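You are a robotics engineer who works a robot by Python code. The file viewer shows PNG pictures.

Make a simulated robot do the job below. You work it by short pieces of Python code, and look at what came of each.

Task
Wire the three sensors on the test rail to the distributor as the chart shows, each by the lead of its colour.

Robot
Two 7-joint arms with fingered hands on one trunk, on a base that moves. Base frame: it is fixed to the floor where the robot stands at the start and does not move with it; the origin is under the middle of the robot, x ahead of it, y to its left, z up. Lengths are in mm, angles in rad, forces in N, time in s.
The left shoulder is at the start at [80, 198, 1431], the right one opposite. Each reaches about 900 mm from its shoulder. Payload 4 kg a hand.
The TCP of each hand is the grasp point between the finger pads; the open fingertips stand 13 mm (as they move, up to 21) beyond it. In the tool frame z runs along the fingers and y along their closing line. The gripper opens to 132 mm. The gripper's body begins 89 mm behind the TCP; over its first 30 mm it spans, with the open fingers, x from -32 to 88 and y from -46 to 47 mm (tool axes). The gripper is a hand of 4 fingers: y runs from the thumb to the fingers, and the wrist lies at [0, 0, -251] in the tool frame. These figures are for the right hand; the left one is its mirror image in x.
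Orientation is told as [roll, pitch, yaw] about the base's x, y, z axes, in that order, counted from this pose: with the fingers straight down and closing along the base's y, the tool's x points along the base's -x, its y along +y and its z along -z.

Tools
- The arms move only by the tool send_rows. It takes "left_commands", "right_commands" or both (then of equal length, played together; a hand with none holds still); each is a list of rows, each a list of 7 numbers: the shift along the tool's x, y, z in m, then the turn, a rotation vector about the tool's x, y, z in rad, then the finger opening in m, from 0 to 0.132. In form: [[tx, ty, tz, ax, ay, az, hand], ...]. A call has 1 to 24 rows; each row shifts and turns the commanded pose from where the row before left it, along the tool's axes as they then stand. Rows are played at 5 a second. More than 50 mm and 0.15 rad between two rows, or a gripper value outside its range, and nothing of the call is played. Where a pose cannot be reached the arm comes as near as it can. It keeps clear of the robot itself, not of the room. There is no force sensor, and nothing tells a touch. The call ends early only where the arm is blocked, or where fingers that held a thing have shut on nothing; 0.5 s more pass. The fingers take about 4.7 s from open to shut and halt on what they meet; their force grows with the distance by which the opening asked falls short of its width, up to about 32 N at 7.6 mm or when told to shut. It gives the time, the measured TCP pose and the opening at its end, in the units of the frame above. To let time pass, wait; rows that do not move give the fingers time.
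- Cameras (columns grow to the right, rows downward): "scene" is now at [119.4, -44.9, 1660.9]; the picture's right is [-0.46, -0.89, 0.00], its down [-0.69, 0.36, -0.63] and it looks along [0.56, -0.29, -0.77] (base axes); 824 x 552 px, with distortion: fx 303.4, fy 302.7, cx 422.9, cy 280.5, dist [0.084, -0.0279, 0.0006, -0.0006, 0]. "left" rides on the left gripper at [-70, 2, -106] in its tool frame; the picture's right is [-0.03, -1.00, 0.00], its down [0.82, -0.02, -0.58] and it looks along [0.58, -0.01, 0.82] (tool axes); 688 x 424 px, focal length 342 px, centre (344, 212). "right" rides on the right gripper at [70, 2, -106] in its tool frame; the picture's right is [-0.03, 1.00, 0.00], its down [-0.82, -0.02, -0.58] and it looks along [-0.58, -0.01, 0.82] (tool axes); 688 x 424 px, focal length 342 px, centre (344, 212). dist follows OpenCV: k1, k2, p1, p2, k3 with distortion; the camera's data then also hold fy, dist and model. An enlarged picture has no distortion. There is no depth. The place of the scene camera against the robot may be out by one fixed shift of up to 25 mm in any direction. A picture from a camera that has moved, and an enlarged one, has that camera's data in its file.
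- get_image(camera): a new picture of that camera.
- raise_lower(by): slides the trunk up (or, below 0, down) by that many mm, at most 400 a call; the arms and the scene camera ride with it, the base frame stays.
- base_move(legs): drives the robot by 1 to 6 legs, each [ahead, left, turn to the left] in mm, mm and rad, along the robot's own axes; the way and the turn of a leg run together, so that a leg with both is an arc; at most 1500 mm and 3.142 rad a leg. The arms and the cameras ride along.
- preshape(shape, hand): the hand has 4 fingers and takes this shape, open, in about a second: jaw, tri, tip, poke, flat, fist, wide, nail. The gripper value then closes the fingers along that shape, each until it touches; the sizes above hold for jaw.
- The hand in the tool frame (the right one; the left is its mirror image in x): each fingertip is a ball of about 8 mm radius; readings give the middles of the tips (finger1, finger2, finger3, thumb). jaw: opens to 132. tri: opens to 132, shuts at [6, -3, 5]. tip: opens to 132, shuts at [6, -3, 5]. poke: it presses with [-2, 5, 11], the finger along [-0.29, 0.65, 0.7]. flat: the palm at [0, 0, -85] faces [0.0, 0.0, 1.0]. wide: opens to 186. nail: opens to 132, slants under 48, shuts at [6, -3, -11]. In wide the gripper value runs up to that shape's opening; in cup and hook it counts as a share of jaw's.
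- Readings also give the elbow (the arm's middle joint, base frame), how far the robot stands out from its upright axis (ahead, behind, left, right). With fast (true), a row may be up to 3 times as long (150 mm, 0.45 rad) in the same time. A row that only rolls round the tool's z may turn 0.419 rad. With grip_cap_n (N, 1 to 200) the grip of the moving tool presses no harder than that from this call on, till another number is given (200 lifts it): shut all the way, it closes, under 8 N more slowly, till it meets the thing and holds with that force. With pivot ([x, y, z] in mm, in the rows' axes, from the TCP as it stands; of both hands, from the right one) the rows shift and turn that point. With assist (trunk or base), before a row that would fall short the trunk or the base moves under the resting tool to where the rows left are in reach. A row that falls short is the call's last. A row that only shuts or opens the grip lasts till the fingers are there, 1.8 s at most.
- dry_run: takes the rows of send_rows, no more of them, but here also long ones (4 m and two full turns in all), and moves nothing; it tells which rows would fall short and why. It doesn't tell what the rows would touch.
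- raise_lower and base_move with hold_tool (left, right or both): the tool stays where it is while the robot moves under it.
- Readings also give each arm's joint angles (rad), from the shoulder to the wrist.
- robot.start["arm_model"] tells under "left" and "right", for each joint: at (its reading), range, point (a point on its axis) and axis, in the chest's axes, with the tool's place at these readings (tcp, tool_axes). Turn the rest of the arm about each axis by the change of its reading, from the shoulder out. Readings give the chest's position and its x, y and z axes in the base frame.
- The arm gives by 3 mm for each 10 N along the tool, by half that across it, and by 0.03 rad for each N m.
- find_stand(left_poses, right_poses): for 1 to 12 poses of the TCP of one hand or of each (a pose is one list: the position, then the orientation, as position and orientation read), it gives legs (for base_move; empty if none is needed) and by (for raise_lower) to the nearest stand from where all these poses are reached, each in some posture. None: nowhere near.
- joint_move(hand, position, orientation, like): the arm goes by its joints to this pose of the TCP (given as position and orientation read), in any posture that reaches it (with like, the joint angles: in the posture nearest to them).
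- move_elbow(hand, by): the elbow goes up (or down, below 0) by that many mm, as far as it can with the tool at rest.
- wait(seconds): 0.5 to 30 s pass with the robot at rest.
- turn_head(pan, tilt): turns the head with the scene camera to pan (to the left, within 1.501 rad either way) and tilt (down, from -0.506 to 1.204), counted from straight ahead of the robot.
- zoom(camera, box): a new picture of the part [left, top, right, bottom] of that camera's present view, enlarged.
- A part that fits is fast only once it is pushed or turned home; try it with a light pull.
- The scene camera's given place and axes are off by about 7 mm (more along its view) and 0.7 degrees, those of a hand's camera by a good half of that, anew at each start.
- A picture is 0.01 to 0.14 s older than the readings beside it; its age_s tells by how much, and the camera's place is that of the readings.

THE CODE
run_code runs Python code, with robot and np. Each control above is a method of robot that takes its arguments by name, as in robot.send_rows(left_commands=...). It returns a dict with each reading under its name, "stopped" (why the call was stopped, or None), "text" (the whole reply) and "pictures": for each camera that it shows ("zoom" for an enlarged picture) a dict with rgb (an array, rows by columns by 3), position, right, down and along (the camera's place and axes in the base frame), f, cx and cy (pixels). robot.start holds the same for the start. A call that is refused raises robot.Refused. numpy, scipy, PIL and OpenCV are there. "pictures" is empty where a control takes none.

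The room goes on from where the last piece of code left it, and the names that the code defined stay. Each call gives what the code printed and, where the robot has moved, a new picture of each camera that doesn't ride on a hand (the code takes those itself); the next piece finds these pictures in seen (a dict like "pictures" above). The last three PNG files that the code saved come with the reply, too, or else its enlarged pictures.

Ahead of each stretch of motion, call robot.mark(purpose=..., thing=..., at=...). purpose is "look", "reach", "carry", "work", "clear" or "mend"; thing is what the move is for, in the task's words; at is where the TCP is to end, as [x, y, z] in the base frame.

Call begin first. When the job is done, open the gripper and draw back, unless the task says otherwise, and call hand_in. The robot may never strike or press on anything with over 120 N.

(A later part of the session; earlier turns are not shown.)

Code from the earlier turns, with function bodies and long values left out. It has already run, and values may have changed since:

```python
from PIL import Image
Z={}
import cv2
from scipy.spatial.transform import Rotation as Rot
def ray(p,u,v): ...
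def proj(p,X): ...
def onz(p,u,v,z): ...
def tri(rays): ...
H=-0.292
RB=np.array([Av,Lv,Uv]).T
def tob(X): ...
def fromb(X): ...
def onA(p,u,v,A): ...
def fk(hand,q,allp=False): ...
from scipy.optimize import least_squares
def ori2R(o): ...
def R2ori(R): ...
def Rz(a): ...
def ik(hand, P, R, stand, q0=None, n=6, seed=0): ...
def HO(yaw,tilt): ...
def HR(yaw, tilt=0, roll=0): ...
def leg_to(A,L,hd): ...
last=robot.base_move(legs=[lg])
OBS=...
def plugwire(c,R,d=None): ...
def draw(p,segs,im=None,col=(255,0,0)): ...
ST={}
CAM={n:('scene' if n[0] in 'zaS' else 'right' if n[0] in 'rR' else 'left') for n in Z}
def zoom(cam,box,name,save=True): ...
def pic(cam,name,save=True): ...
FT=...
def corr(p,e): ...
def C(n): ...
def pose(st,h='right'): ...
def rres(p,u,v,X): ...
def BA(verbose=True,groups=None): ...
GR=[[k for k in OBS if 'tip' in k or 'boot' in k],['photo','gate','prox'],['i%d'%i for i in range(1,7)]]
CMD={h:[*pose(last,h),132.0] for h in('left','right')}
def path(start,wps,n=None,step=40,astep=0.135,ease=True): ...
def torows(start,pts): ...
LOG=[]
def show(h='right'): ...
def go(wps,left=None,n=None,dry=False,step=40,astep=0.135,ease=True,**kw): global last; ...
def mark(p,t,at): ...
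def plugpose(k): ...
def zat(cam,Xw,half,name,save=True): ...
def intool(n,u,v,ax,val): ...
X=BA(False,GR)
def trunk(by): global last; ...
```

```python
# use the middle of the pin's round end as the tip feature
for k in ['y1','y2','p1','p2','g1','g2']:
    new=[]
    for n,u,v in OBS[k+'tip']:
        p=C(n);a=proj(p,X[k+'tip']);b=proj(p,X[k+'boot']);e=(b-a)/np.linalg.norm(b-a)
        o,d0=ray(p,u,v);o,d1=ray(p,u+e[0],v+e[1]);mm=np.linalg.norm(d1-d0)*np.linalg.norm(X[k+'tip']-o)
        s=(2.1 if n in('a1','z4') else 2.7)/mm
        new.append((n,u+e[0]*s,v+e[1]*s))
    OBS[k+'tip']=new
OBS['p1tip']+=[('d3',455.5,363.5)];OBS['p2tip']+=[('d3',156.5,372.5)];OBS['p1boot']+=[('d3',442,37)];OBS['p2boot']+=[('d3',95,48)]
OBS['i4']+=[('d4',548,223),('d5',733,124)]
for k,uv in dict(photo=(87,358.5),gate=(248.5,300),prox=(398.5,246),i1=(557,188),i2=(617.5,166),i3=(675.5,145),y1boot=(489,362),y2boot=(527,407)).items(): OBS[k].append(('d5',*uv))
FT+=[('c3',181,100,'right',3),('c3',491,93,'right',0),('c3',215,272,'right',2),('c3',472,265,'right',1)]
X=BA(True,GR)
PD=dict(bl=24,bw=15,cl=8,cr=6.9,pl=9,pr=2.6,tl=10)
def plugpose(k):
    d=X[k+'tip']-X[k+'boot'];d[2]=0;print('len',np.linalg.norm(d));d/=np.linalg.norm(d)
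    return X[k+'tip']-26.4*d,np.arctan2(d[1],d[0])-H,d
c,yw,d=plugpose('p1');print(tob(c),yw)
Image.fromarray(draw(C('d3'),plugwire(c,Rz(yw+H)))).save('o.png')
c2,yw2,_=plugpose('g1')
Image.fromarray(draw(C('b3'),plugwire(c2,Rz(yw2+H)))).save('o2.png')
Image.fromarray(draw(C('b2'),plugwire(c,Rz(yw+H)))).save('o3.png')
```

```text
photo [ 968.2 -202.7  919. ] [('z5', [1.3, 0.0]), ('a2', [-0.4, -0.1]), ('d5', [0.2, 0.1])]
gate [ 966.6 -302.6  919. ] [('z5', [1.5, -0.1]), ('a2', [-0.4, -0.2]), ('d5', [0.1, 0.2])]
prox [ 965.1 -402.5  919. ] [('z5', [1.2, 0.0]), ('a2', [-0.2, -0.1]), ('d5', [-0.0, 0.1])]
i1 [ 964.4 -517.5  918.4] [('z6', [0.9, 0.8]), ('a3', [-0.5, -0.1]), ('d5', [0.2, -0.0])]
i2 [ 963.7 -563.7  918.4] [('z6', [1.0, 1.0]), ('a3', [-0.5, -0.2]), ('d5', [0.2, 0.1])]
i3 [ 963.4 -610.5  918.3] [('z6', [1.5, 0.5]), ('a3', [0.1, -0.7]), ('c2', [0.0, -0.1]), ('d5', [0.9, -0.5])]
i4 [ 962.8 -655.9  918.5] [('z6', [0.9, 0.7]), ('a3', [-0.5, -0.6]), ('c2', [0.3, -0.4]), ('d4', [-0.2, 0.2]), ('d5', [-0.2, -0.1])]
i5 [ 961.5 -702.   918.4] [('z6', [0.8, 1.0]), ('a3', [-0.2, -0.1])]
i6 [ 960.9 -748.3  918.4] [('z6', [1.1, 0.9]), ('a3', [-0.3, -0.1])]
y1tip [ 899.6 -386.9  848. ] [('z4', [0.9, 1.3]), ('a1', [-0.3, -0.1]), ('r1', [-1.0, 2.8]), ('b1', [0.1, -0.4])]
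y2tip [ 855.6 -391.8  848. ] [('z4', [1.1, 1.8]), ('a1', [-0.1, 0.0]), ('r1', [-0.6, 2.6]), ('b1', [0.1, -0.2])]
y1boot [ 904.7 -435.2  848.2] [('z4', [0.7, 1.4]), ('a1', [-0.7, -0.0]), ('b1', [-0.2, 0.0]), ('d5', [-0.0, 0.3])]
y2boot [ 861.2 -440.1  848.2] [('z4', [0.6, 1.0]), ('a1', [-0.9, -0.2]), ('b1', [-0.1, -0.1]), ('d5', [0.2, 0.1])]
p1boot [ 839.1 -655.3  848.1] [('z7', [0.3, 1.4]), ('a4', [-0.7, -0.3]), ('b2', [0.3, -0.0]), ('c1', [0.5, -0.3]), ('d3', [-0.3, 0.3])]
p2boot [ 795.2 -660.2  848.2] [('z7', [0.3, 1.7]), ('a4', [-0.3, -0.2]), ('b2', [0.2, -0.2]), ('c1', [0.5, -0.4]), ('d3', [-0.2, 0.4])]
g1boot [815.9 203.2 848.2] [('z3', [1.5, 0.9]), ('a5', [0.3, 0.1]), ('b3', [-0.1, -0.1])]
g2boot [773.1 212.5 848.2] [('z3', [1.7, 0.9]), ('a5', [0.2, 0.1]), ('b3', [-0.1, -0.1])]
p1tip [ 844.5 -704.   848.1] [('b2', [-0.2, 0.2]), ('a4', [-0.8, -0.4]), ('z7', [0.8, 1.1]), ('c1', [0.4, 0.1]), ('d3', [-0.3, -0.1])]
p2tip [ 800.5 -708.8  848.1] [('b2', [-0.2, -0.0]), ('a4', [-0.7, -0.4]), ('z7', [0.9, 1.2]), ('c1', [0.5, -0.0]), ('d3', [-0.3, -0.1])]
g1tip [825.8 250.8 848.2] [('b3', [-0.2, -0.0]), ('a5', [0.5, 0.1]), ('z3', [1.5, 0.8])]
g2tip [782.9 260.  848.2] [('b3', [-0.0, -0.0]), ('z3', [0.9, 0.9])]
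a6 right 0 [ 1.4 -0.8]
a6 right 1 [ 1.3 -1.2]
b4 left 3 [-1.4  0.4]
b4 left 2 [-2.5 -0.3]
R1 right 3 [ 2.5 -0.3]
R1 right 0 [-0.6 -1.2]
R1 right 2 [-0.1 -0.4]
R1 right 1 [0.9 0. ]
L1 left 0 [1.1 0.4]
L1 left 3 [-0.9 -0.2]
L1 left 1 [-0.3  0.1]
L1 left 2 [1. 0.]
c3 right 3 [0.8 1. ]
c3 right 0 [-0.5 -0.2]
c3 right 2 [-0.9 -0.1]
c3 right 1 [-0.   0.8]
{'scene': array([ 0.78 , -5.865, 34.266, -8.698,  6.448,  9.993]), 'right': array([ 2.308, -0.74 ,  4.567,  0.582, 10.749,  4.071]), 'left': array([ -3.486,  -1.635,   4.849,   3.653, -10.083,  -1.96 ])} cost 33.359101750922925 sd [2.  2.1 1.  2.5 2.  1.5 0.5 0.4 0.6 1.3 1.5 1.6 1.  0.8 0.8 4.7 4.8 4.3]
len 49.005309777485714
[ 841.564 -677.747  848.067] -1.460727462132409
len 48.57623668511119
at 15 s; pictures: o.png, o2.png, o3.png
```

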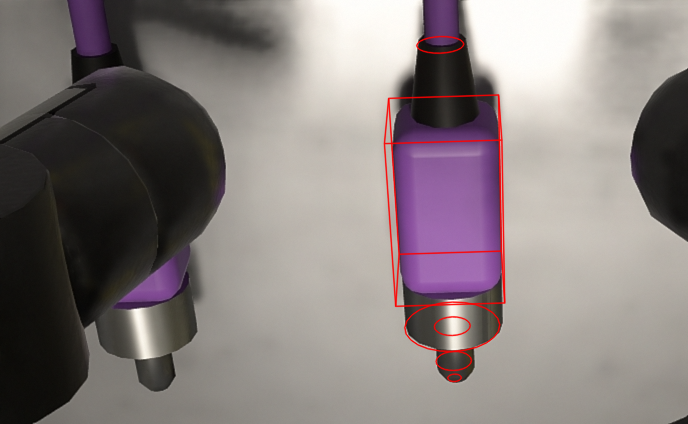

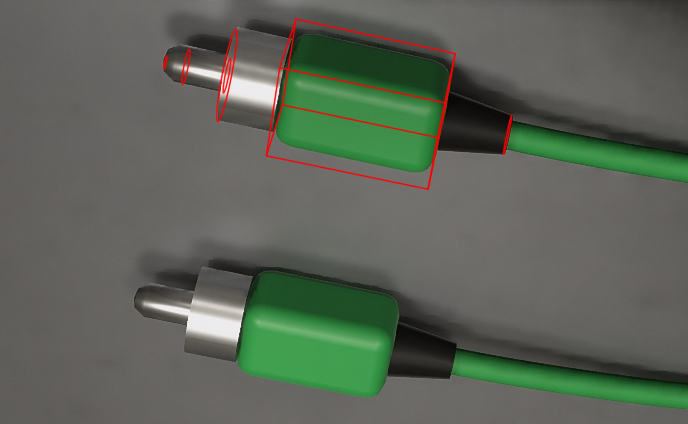

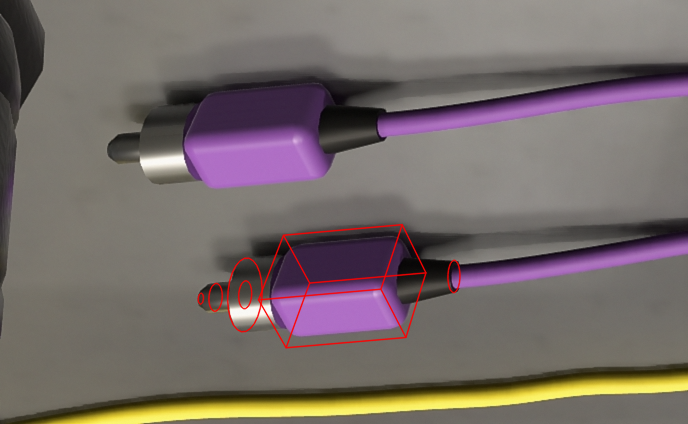

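```python
PD['bw']=14
CMD['right'][0][2]=917.0
T=c-17*d;T[2]=855.0
mark('reach','purple lead',T)
go([(T+[0,0,22],HR(yw),24.),(T,HR(yw),24.)],n=5)
pic('right','R4')
zat('right',c,110,'e1')
zat('scene',c,35,'e2');
```

```text
t 16.3 stopped None | TCP [ 840.6 -661.   863.9] ori [ 0.007 -0.013 -1.462] w 24.4 | cmd [ 839.7 -660.8  855. ] [ 0.     0.    -1.461]
 tips [[18.0, 20.4, 4.5], [-18.0, 19.2, 5.3], [-18.2, -9.7, 0.5], [17.9, -19.4, 5.1]] q [0.634, 0.463, 0.483, 0.913, 2.269, 2.34, 1.541] chest z 1281.0
at 16 s; pictures: scene, R4.png, e1.png, e2.png
```

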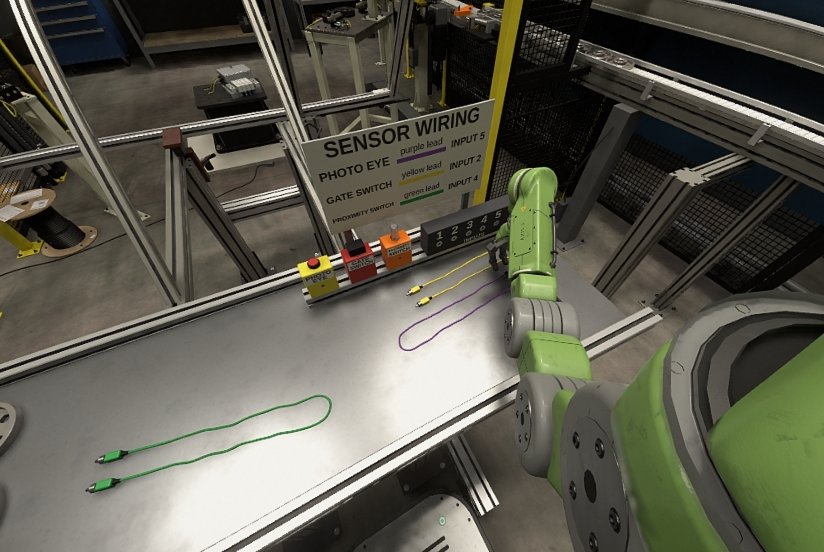

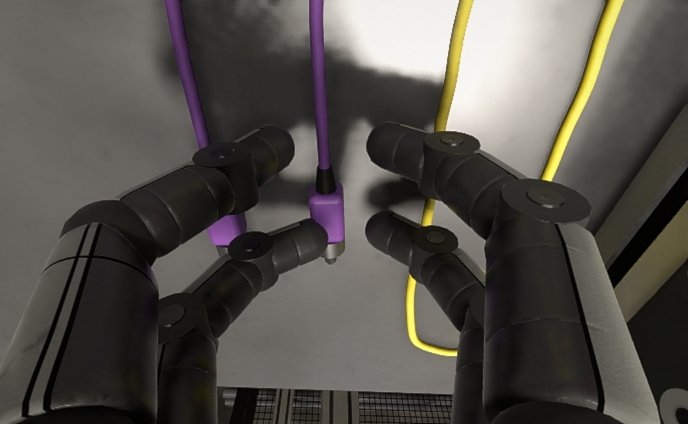

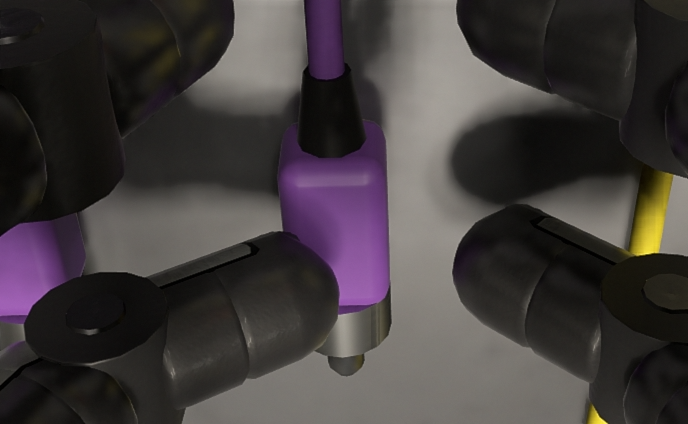

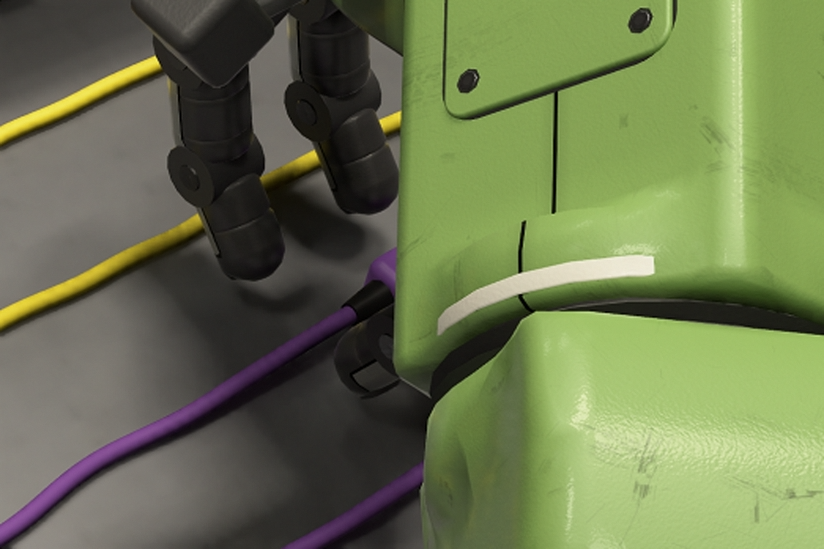

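```python
print(proj(C('e1'),X['p1tip']),proj(C('e1'),X['p1boot']))
mark('mend','purple lead',T+[0,0,17])
go([(T+[0,0,17],HR(yw),24.)],n=3)
pic('right','R5')
zat('right',c,110,'e3')
print(proj(C('e3'),X['p1tip']),proj(C('e3'),X['p1boot']))
```

```text
[351.797 353.911] [335.124  64.227]
t 17.5 stopped None | TCP [ 839.2 -660.   871.7] ori [ 0.001  0.001 -1.463] w 24.5 | cmd [ 839.7 -660.8  872. ] [ 0.     0.    -1.461]
 tips [[18.0, 20.4, 4.5], [-18.0, 19.2, 5.3], [-17.7, -21.1, 6.0], [17.9, -19.4, 5.1]] q [0.639, 0.454, 0.515, 0.908, 2.239, 2.393, 1.501] chest z 1282.7
[350.429 352.091] [337.578  68.506]
at 17 s; pictures: scene, R5.png, e3.png
```

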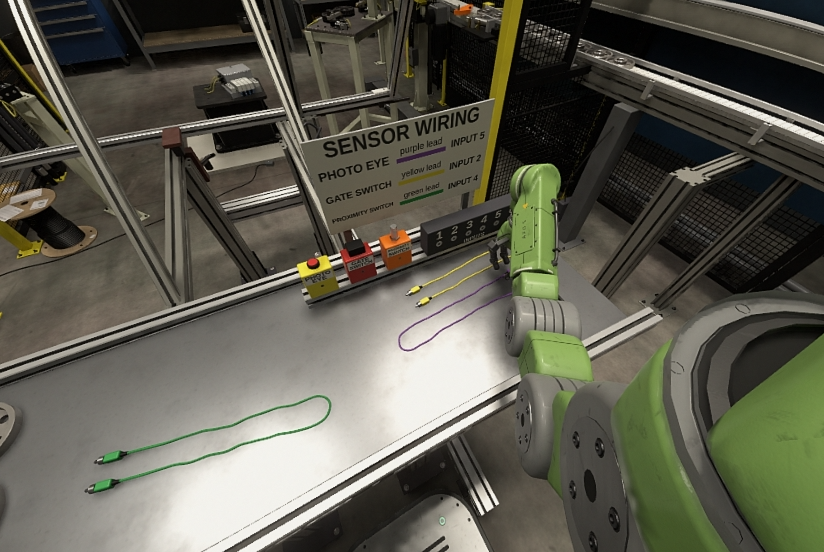

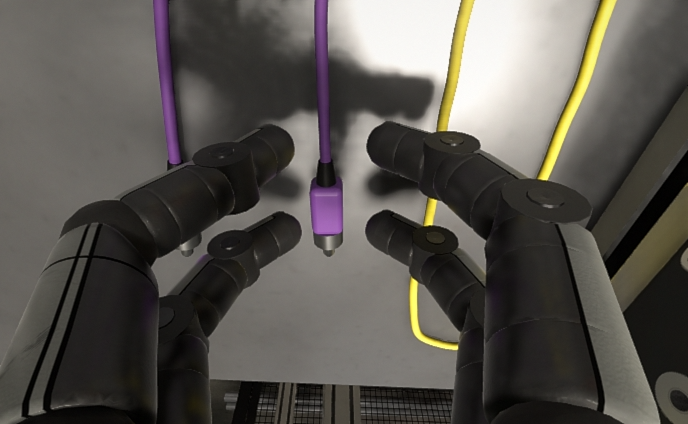

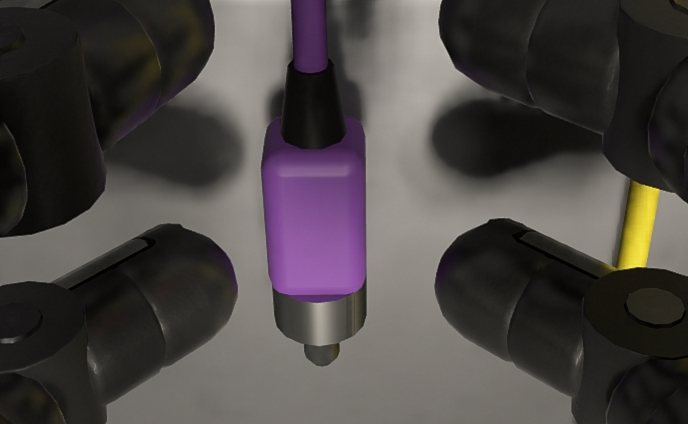

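```python
print('p2 predicted R4',proj(C('R4'),X['p2tip']),proj(C('R4'),X['p2boot']),'R5',proj(C('R5'),X['p2tip']),proj(C('R5'),X['p2boot']))
for n,uvs in dict(e1=[(346,358),(326,70)],e3=[(322,348),(310,65)],R5=[(187,251),(175,163)]).items():
    print(n,[tob(onz(C(n),*uv,848.1)).round(1) for uv in uvs])
zoom('scene',[300,215,505,315],'e4',False)
zoom('scene',[385,235,535,360],'e5')
a=Z['R4']['rgb'][100:330,130:480];b=Z['R5']['rgb'][100:330,130:480]
im=np.vstack([a,b]);im=(255*(im/255.)**0.55).astype(np.uint8)
Image.fromarray(im).resize((875,1150),Image.LANCZOS).save('o.png')
Image.fromarray(((Z['e4']['rgb'].astype(int)+Z['d5']['rgb'])//2).astype(np.uint8)).save('o2.png')
for l in LOG[-3:]: print(l['text'][l['text'].index('right_position'):],'\n')
```

```text
p2 predicted R4 [238.26  260.287] [212.457 168.073] R5 [247.34  254.669] [224.846 164.74 ]
e1 [array([ 843.7, -704.9,  848.1]), array([ 838. , -656.2,  848.1])]
e3 [array([ 840. , -703.5,  848.1]), array([ 835.5, -655.1,  848.1])]
R5 [array([ 771.8, -708.7,  848.1]), array([ 775.3, -661. ,  848.1])]
right_position: [613.6, -875.1, 917.3]
right_orientation: [0.007, 0.001, -1.752]
right_width: 34.4
right_shape: jaw
right_fingertips: [[18.1, 25.2, 5.4], [-17.9, 24.6, 4.0], [-17.7, -25.9, 5.2], [17.2, -24.8, 5.0]]
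right_joint angles: [0.642, 0.436, 0.67, 0.852, 2.121, 2.553, 1.377]
right_elbow: [431.4, -638.1, 1087.8]
trunk travel left (down, up): [-689.0, 151.0]
robot x, y, heading: [265.1, -234.7, -0.275]
stands out: [575.0, 275.0, 563.0, 569.0]
chest position: [266.0, -237.5, 1281.0]
chest axes: [[0.9609, -0.277, -0.0014], [0.277, 0.9609, 0.0007], [0.0011, -0.001, 1.0]]
head pan, tilt: [-0.482, 0.883] 

right_position: [614.7, -875.0, 863.9]
right_orientation: [0.007, -0.013, -1.754]
right_width: 24.4
right_shape: jaw
right_fingertips: [[18.0, 20.4, 4.5], [-18.0, 19.2, 5.3], [-18.2, -9.7, 0.5], [17.9, -19.4, 5.1]]
right_joint angles: [0.634, 0.463, 0.483, 0.913, 2.269, 2.34, 1.541]
right_elbow: [431.3, -633.4, 1061.9]
right joints allow a turn about the tool's z of: [1.571, -4.712]
trunk travel left (down, up): [-689.0, 151.0]
robot x, y, heading: [265.1, -234.7, -0.275]
stands out: [575.0, 275.0, 564.0, 568.0]
chest position: [265.9, -235.1, 1281.0]
chest axes: [[0.9609, -0.2769, -0.0001], [0.2769, 0.9609, -0.0009], [0.0003, 0.0008, 1.0]]
head pan, tilt: [-0.482, 0.883] 

right_position: [613.7, -873.6, 871.7]
right_orientation: [0.001, 0.001, -1.755]
right_width: 24.5
right_shape: jaw
right_fingertips: [[18.0, 20.4, 4.5], [-18.0, 19.2, 5.3], [-17.7, -21.1, 6.0], [17.9, -19.4, 5.1]]
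right_joint angles: [0.639, 0.454, 0.515, 0.908, 2.239, 2.393, 1.501]
right_elbow: [429.6, -630.2, 1066.2]
right joints allow a turn about the tool's z of: [1.571, -4.712]
trunk travel left (down, up): [-689.0, 151.0]
robot x, y, heading: [265.1, -234.7, -0.275]
stands out: [573.0, 275.0, 563.0, 571.0]
chest position: [266.9, -238.4, 1282.7]
chest axes: [[0.9609, -0.277, -0.0013], [0.277, 0.9609, 0.0004], [0.0011, -0.0007, 1.0]]
head pan, tilt: [-0.482, 0.883]
at 17 s; pictures: e5.png, o.png, o2.png
```

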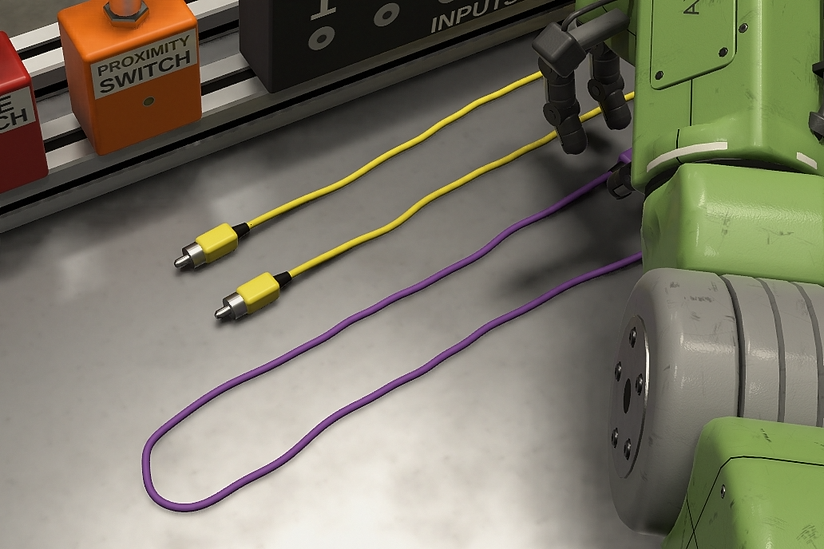

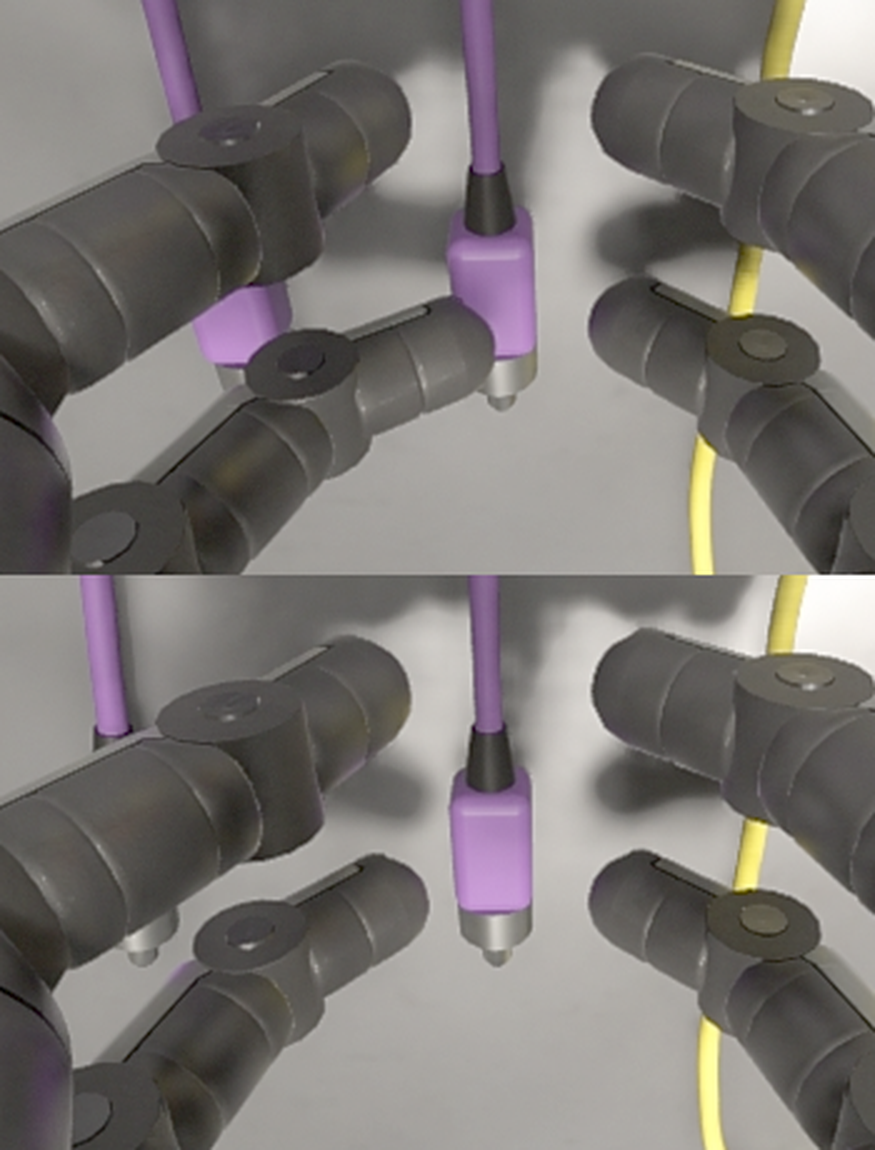

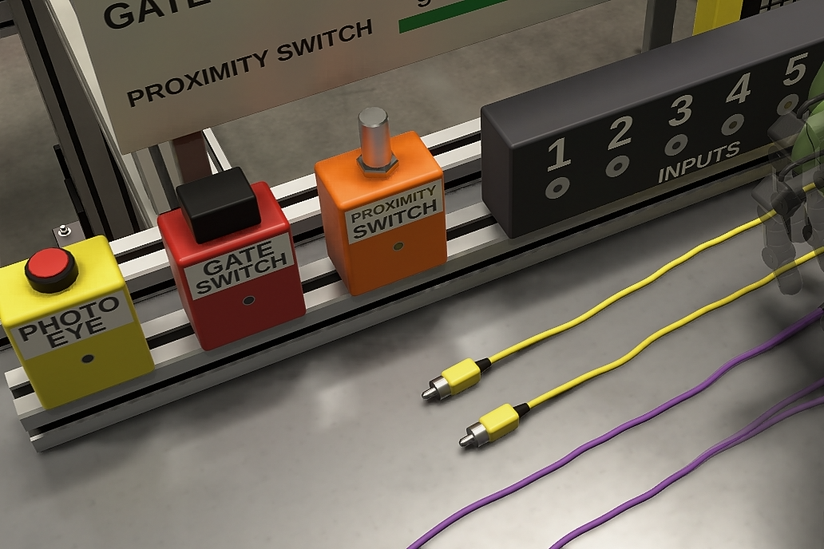

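```python
ZP=848.1
def plugfrom(n,tip,boot,z=ZP):
    t=onz(C(n),*tip,z);b=onz(C(n),*boot,z);d=t-b;l=np.linalg.norm(d);d/=l
    c=(t+b)/2-1.9*d
    print('len',round(l,1),'centre',tob(c).round(1),'yaw',round(np.arctan2(d[1],d[0])-H,3))
    return c,np.arctan2(d[1],d[0])-H,d
c,yw,d=plugfrom('e3',(322,348),(310,65))
T=c-17*d;T[2]=855.5
mark('reach','purple lead',T)
go([(T+[0,0,14],HR(yw),24.),(T,HR(yw),24.)],n=5,ease=False)
zat('right',c,110,'e6');
```

```text
len 48.6 centre [ 837.6 -677.4  848.1] yaw -1.478
t 18.8 stopped None | TCP [ 835.7 -661.   857.1] ori [-0.001  0.001 -1.477] w 24.5 | cmd [ 836.  -660.4  855.5] [ 0.     0.    -1.478]
 tips [[18.0, 20.4, 4.5], [-18.0, 19.2, 5.3], [-17.4, -20.6, 5.4], [17.9, -19.4, 5.1]] q [0.642, 0.449, 0.48, 0.922, 2.269, 2.347, 1.543] chest z 1282.8
at 19 s; pictures: scene, e6.png
```

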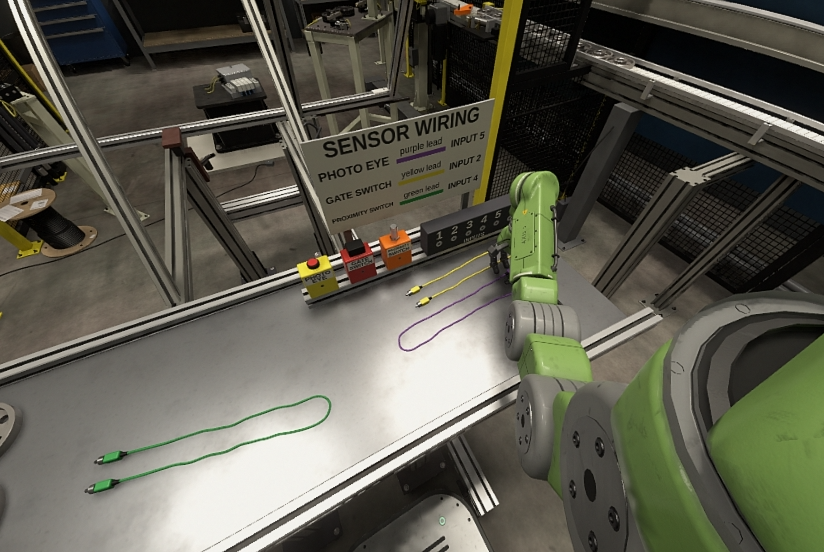

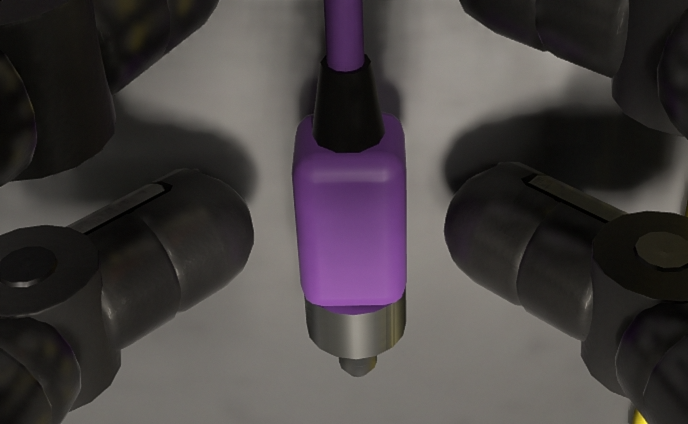

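```python
def grip(w,extra=0,**kw):
    global last
    last=robot.send_rows(right_commands=[[0,0,0,0,0,0,w/1000]]*(1+extra),**kw);LOG.append(last);CMD['right'][2]=w;show()
grip(6.0)
zat('right',c,110,'e7');pic('right','R6');
```

```text
t 20.1 stopped None | TCP [ 837.  -660.4  854.9] ori [-0.001  0.001 -1.477] w 9.7 | cmd [ 836.  -660.4  855.5] [ 0.     0.    -1.478]
 tips [[17.9, 5.2, 2.1], [-17.7, 12.6, 3.8], [-17.9, -12.3, 3.8], [17.3, -6.2, 1.1]] q [0.642, 0.447, 0.48, 0.922, 2.271, 2.346, 1.545] chest z 1282.7
at 20 s; pictures: scene, e7.png, R6.png
```

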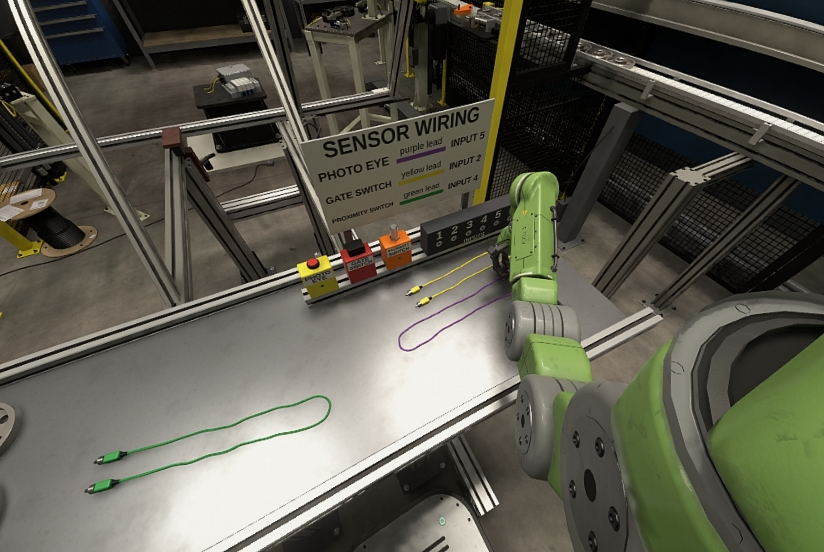

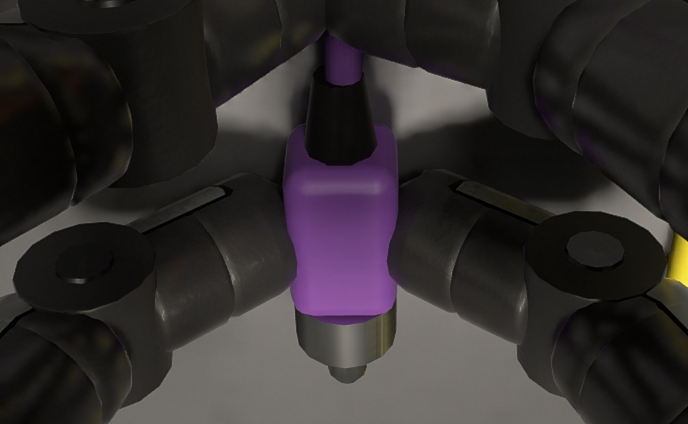

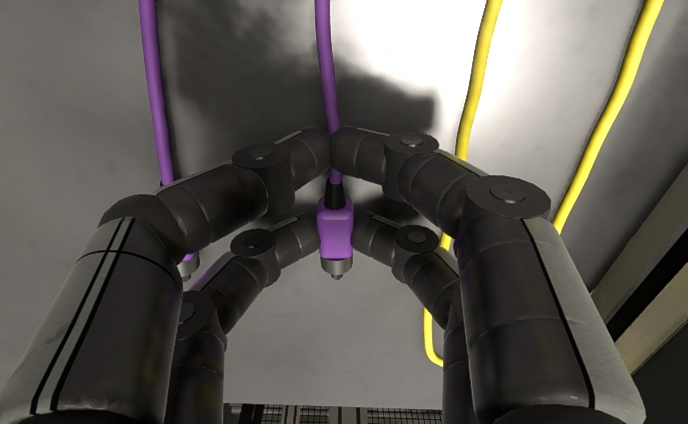

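```python
YW=-0.0134;NV=Rz(H+YW)@[1,0,0];SV=Rz(H+YW)@[0,1,0]
def plugtool(n,tip,boot,z=7.0):
    t=intool(n,*tip,2,z);b=intool(n,*boot,2,z);print('tip',t.round(2),'boot',b.round(2),'len',np.linalg.norm(t-b).round(2));return t,b
tt,bb=plugtool('e7',(347,363),(343,77))
def stand(sock,gap,roll,tt,yawfix=0,tilt=0):
    # TCP pose that puts the pin's end 'gap' mm before the socket
    R=HR(YW+yawfix,tilt,roll);return (sock-NV*(gap+2.6)-R@tt,R,CMD['right'][2])
W=stand(X['i5'],35,-0.15,tt);print(tob(W[0]))
P0,R0c,g=CMD['right']
wps=[(P0+[0,0,25],R0c,g),W]
go(wps,dry=True,step=20)
mark('carry','purple lead to input 5',W[0])
go(wps,step=20)
pic('right','R7')
zoom('right',[230,160,440,290],'f1')
zat('scene',X['i5']-NV*30,40,'f2');
```

```text
tip [-44.46  -1.53   7.  ] boot [ 3.21 -0.42  7.  ] len 47.68
[ 879.525 -698.366  925.069]
14 every row is in reach
right fingertips at the last pose, as now bent (base frame): [[626.0, -911.0, 922.0], [662.0, -917.0, 919.0], [655.0, -939.0, 923.0], [622.0, -923.0, 923.0]]
t 23.4 stopped None | TCP [ 879.8 -698.5  923.8] ori [-0.15   0.003 -0.012] w 6.6 | cmd [ 879.5 -698.4  925.1] [-0.15   0.    -0.013]
 tips [[17.0, 11.0, 5.0], [-18.3, 13.1, 6.2], [-17.9, -13.4, 5.9], [18.9, -11.7, 4.8]] q [0.595, 0.597, 0.648, 0.611, 2.225, 2.215, 0.183] chest z 1282.7
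at 24 s; pictures: scene, R7.png, f1.png, f2.png
```

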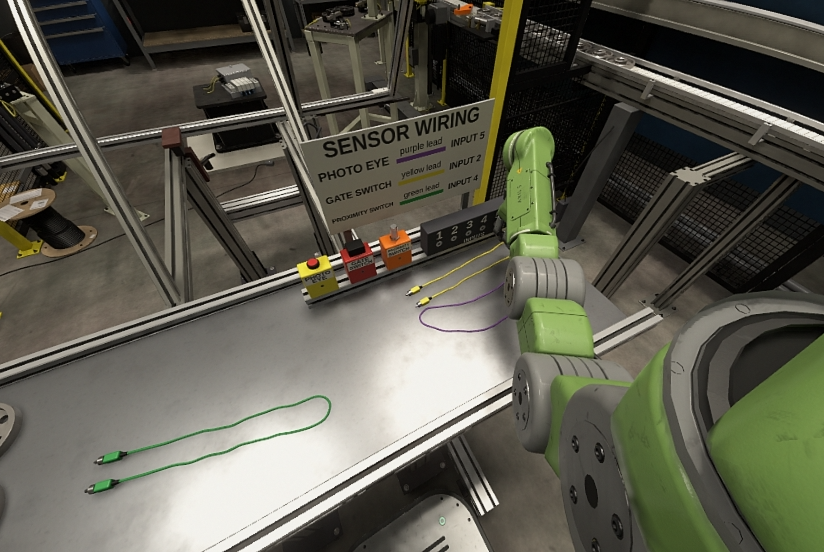

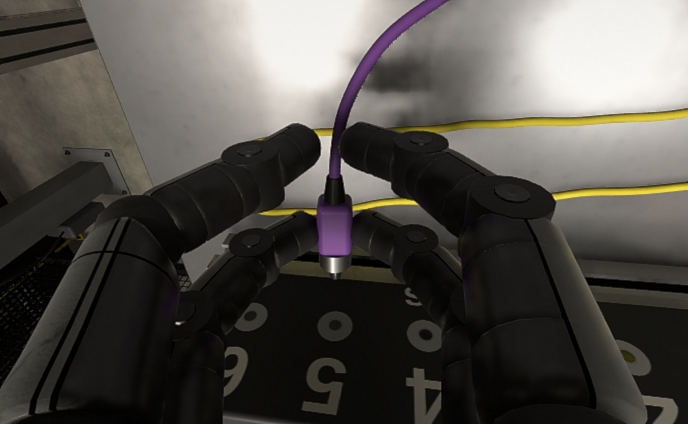

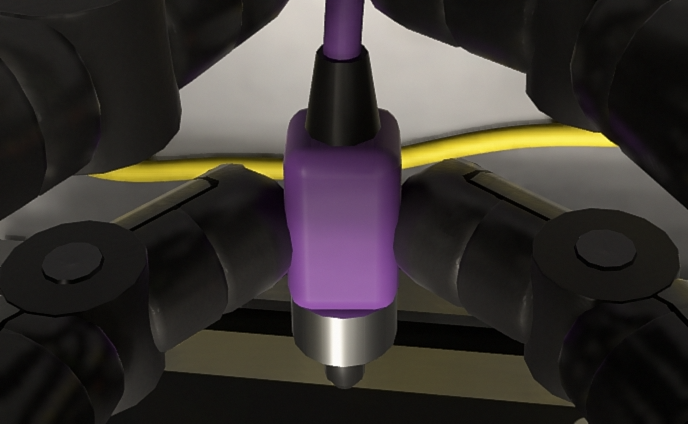

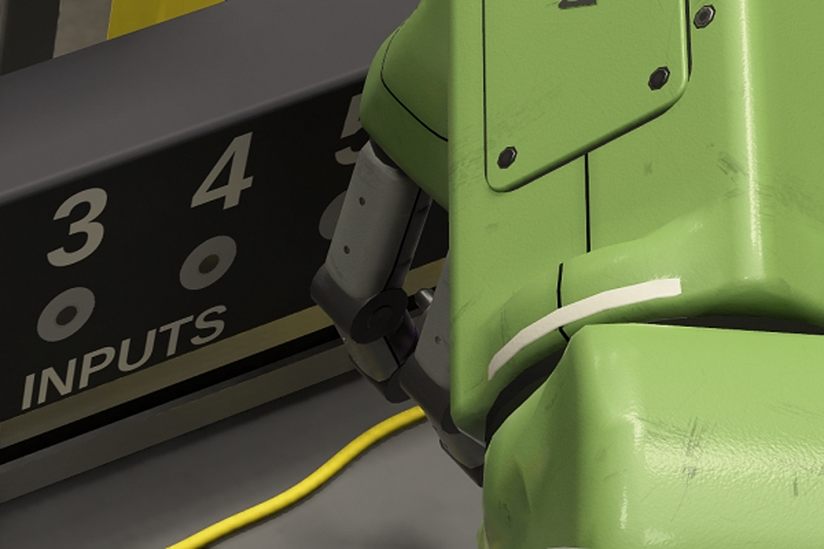

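```python
zoom('right',[240,168,430,285],'f3',False)
zoom('right',[215,290,455,400],'f4')
def gam(a,g=0.55): return (255*(a/255.)**g).astype(np.uint8)
def strip(n,u0,w=110,s=2.5):
    a=gam(Z[n]['rgb'][:,u0-w:u0+w]);a=cv2.resize(a,None,fx=s,fy=s,interpolation=cv2.INTER_CUBIC)
    for v in range(0,424,20):
        y=int((v+.5)*s);cv2.line(a,(0,y),(12,y),(255,255,0),1);cv2.putText(a,str(v),(14,y+4),0,0.4,(255,255,0),1)
    return a
Image.fromarray(np.hstack([strip('e6',350,90),strip('f3',344,90)])).save('o.png')
```

```text
at 24 s; pictures: f4.png, o.png
```

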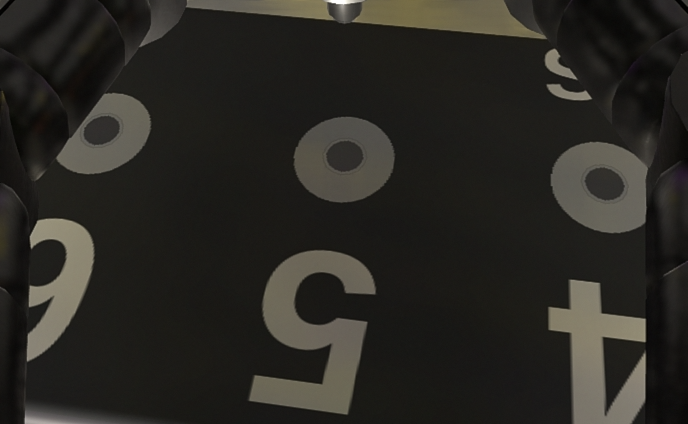

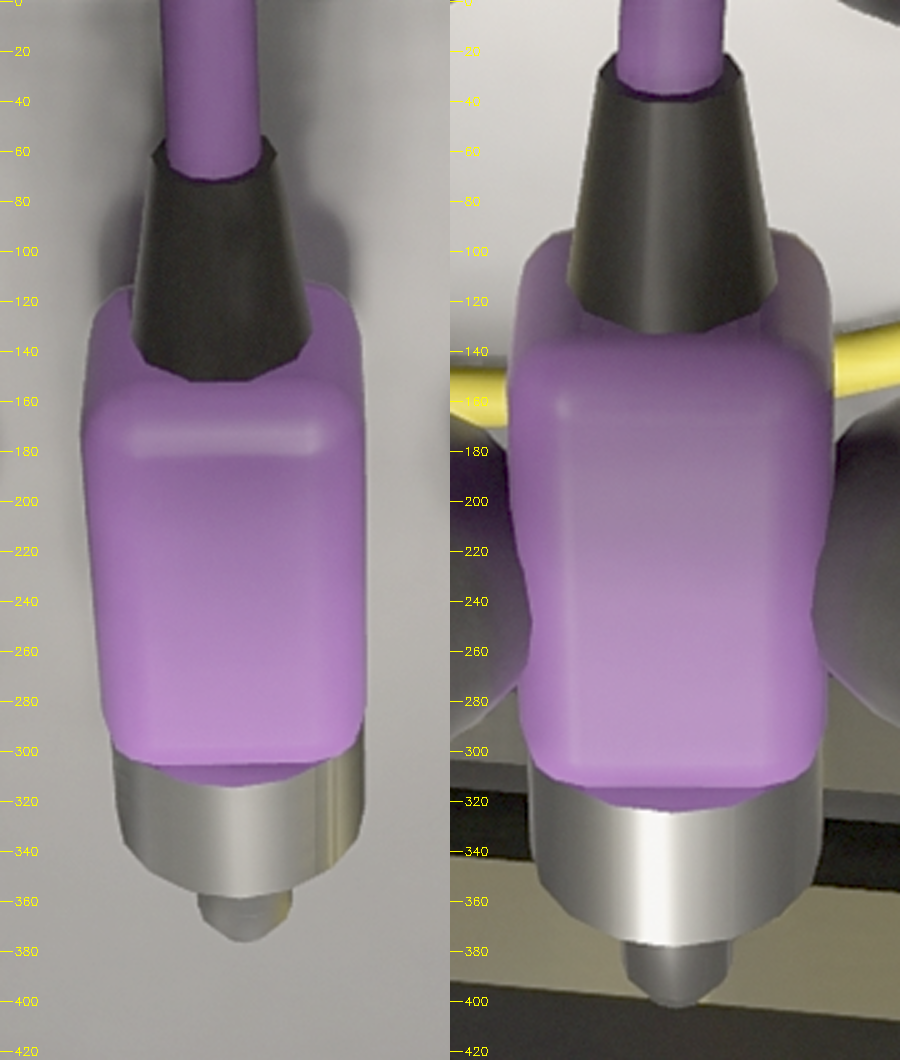

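```python
from scipy.spatial import ConvexHull
from scipy.ndimage import map_coordinates, gaussian_filter
DM=dict(h=12.,w=7.,r=3.,cf=20.,cr=6.8,tp=26.4,pr=2.55,b1=4.4,b2=2.9,be=22.)
def projN(p,P):
    d=P-p['position'];z=d@p['along'];return np.c_[p['cx']+p['f']*(d@p['right'])/z,p['cy']+p['f']*(d@p['down'])/z]
TT=np.linspace(0,2*np.pi,32,endpoint=False)
def sphsil(c,r,eye):
    v=c-eye;L=np.linalg.norm(v);v=v/L;a=np.cross(v,[0.1,1,0.13]);a/=np.linalg.norm(a);b=np.cross(v,a)
    return c-v*r*r/L+r*(np.outer(np.cos(TT),a)+np.outer(np.sin(TT),b))
def circ(x,r): return np.c_[np.full(32,x),r*np.cos(TT),r*np.sin(TT)]
def parts(D,eye):
    h,w,r=D['h'],D['w'],D['r']
    return dict(body=np.vstack([sphsil(np.array([a*(h-r),b*(w-r),c*(w-r)]),r,eye) for a in(-1,1) for b in(-1,1) for c in(-1,1)]),
      collar=np.vstack([circ(h,D['cr']),circ(D['cf'],D['cr'])]),pin=np.vstack([circ(D['cf'],D['pr']),sphsil(np.array([D['tp'],0,0]),D['pr'],eye)]),
      boot=np.vstack([circ(-h,D['b1']),circ(-D['be'],D['b2'])]))
def contour(p,c,R,D,occ=()):
    eye=R.T@(p['position']-c);PT=parts(D,eye);hull={};out=[]
    for k,P in PT.items():
        uv=projN(p,c+P@R.T);i=ConvexHull(uv).vertices;hull[k]=(i,uv[i])
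    order=['boot','body','collar','pin'] if eye[0]<0 else ['pin','collar','body','boot']
    s=p['f']/((c-p['position'])@p['along'])
    for j,k in enumerate(order):
        i,uv=hull[k]
        for a in range(len(i)):
            b=(a+1)%len(i);e=uv[b]-uv[a];L=np.linalg.norm(e)
            if L<1e-6: continue
            n=np.array([e[1],-e[0]])/L;m=max(1,int(L/(0.6*s)))
            for t in (np.arange(m)+.5)/m:
                q=uv[a]+t*e;P=PT[k][i[a]]*(1-t)+PT[k][i[b]]*t
                if k=='boot' and P[0]<-D['be']+0.3: continue
                if any(cv2.pointPolygonTest(hull[o][1].astype(np.float32),(float(q[0]),float(q[1])),True)>-0.5*s for o in order[:j]): continue
                if any(np.linalg.norm(q-o)<rr for o,rr in occ): continue
                if not(6<q[0]<p['rgb'].shape[1]-6 and 6<q[1]<p['rgb'].shape[0]-6): continue
                out.append((k,i[a],i[b],t,q,n))
    return out,eye
def edges(p,con,rng):
    if '_g' not in p: p['_g']=gaussian_filter((p['rgb']/255.)**0.6,(0.8,0.8,0))
    g=p['_g'];q=np.array([a[4] for a in con]);n=np.array([a[5] for a in con]);t=np.arange(-rng-1,rng+1.01,0.25)
    xy=q[:,None]+n[:,None]*t[None,:,None]-0.5
    V=np.stack([map_coordinates(g[...,ch],[xy[...,1],xy[...,0]],order=1,mode='nearest') for ch in range(3)],-1)
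    G=np.linalg.norm(V[:,8:]-V[:,:-8],axis=-1);tt=t[4:-4];j=(G*np.exp(-0.5*(tt/rng)**2*0.7)).argmax(1)
    return q+n*tt[j][:,None],np.clip(G[np.arange(len(j)),j]/0.08,0,1)
def cpts(con,D,eye):
    PT=parts(D,eye);return np.array([PT[k][a]*(1-t)+PT[k][b]*t for k,a,b,t,_,_ in con])
def fingocc(n,p):
    if CAM[n]!='right': return []
    P,R=pose(ST[n]);o=[]
    for t in ST[n]['right_fingertips']:
        W=P+R@np.array(t);o.append((proj(p,W),9.3*p['f']/((W-p['position'])@p['along'])))
    return o
def fitplug(n,c,R,D=None,free=(),fixz=None,flat=False,rngs=(2.0,1.2,0.7,0.4,0.3),out='o.png'):
    p=C(n);D=dict(D or DM);occ=fingocc(n,p);R00=R
    for rg in rngs:
        s=p['f']/((c-p['position'])@p['along'])
        con,eye=contour(p,c,R,D,occ);E,w=edges(p,con,max(rg*s,1.5));N=np.array([a[5] for a in con]);P0=cpts(con,D,eye)
        def un(x):
            D2=dict(D)
            for k,v in zip(free,x[6:]): D2[k]+=v
            return c+x[:3],R@Rot.from_rotvec(x[3:6]*0.02).as_matrix(),D2
        def f(x):
            c2,R2,D2=un(x);P=cpts(con,D2,eye) if free else P0
            r=w*((projN(p,c2+P@R2.T)-E)*N).sum(1)/0.7
            ex=[Rot.from_matrix(R00.T@R2).as_rotvec()[0]/0.02]
            if fixz is not None: ex+=[(c2[2]-fixz)/0.1]*60
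            if flat: ex+=[R2[2,0]/0.003,R2[2,1]/0.003]*60
            return np.r_[r,ex]
        sol=least_squares(f,np.zeros(6+len(free)),loss='soft_l1');c,R,D=un(sol.x)
    con,_=contour(p,c,R,D,occ);im=gam(p['rgb'],0.7)
    for a in con: cv2.circle(im,(int((a[4][0]-.5)*16),int((a[4][1]-.5)*16)),12,(255,0,0),-1,cv2.LINE_AA,4)
    if out: Image.fromarray(im).save(out)
    return c,R,D,float(np.median(np.abs(sol.fun[:len(E)]))*0.7)
def eul(R): return Rot.from_matrix(RB.T@R).as_euler('xyz').round(3)
c0,y0,_=plugpose('p1')
r=fitplug('d3',c0,Rz(y0+H),free=list(DM),fixz=848.1,flat=True,out=None);print(r[2],r[3])
cg,yg,_=plugpose('g1');r=fitplug('b3',cg,Rz(yg+H),free=list(DM),fixz=848.1,flat=True,out='o2.png');print(r[2],r[3])
r=fitplug('e3',c,Rz(yw+H),free=list(DM),fixz=848.1,flat=True,out=None);print(r[2],r[3])
r=fitplug('e6',c,Rz(yw+H),free=list(DM),fixz=848.1,flat=True);print(r[2],r[3])
r=fitplug('c1',c0,Rz(y0+H),free=list(DM),fixz=848.1,flat=True,out=None);print(r[2],r[3])
```

```text
len 49.005309777485714
{'h': np.float64(12.089199773965111), 'w': np.float64(7.0333517183822485), 'r': np.float64(2.9958527503956627), 'cf': np.float64(20.142175080388505), 'cr': np.float64(7.026106559217285), 'tp': np.float64(26.990570769105318), 'pr': np.float64(2.7672528952007984), 'b1': np.float64(4.541584083762619), 'b2': np.float64(6.840165251655897), 'be': np.float64(-3.1826595680157936)} 0.18622828531240712
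len 48.57623668511119
Traceback (most recent call last):
  File "code29", line 76, in <module>
    cg,yg,_=plugpose('g1');r=fitplug('b3',cg,Rz(yg+H),free=list(DM),fixz=848.1,flat=True,out='o2.png');print(r[2],r[3])
                             ~~~~~~~^^^^^^^^^^^^^^^^^^^^^^^^^^^^^^^^^^^^^^^^^^^^^^^^^^^^^^^^^^^^^^^^^^
  File "code29", line 56, in fitplug
    con,eye=contour(p,c,R,D,occ);E,w=edges(p,con,max(rg*s,1.5));N=np.array([a[5] for a in con]);P0=cpts(con,D,eye)
                                     ~~~~~^^^^^^^^^^^^^^^^^^^^^
  File "code29", line 40, in edges
    xy=q[:,None]+n[:,None]*t[None,:,None]-0.5
                 ~~~~~~~~~^~~~~~~~~~~~~~~
ValueError: operands could not be broadcast together with shapes (0,1) (1,73,1)
at 24 s; pictures: none, as the robot has not moved
```

```python
FR=[k for k in DM if k!='be']
DM.update(cr=7.,pr=2.75,b1=4.5,tp=26.8)
for n,cc,yy in[('d3',c0,y0),('c1',c0,y0),('b3',cg,yg),('e3',c,yw),('e6',c,yw)]:
    r=fitplug(n,cc,Rz(yy+H),free=FR,fixz=848.1,flat=True,rngs=(1,.6,.4,.3),out='o2.png' if n=='b3' else 'o.png');print(n,{k:round(float(v),2) for k,v in r[2].items()},round(r[3],2))
```

```text
d3 {'h': 12.07, 'w': 7.03, 'r': 2.97, 'cf': 20.14, 'cr': 7.03, 'tp': 26.99, 'pr': 2.76, 'b1': 4.31, 'b2': 3.08, 'be': 22.0} 0.19
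c1 {'h': 12.23, 'w': 6.96, 'r': 3.21, 'cf': 19.91, 'cr': 6.9, 'tp': 26.6, 'pr': 2.67, 'b1': 4.34, 'b2': 3.02, 'be': 22.0} 0.25
b3 {'h': 12.14, 'w': 7.48, 'r': 3.92, 'cf': 19.99, 'cr': 7.0, 'tp': 26.69, 'pr': 2.8, 'b1': 4.33, 'b2': 2.87, 'be': 22.0} 0.54
e3 {'h': 11.92, 'w': 6.97, 'r': 3.0, 'cf': 19.95, 'cr': 6.94, 'tp': 26.64, 'pr': 2.74, 'b1': 4.29, 'b2': 2.89, 'be': 22.0} 0.15
e6 {'h': 12.01, 'w': 7.01, 'r': 2.98, 'cf': 20.1, 'cr': 6.99, 'tp': 26.72, 'pr': 2.8, 'b1': 4.36, 'b2': 2.77, 'be': 22.0} 0.21
at 24 s; pictures: o2.png, o.png
```

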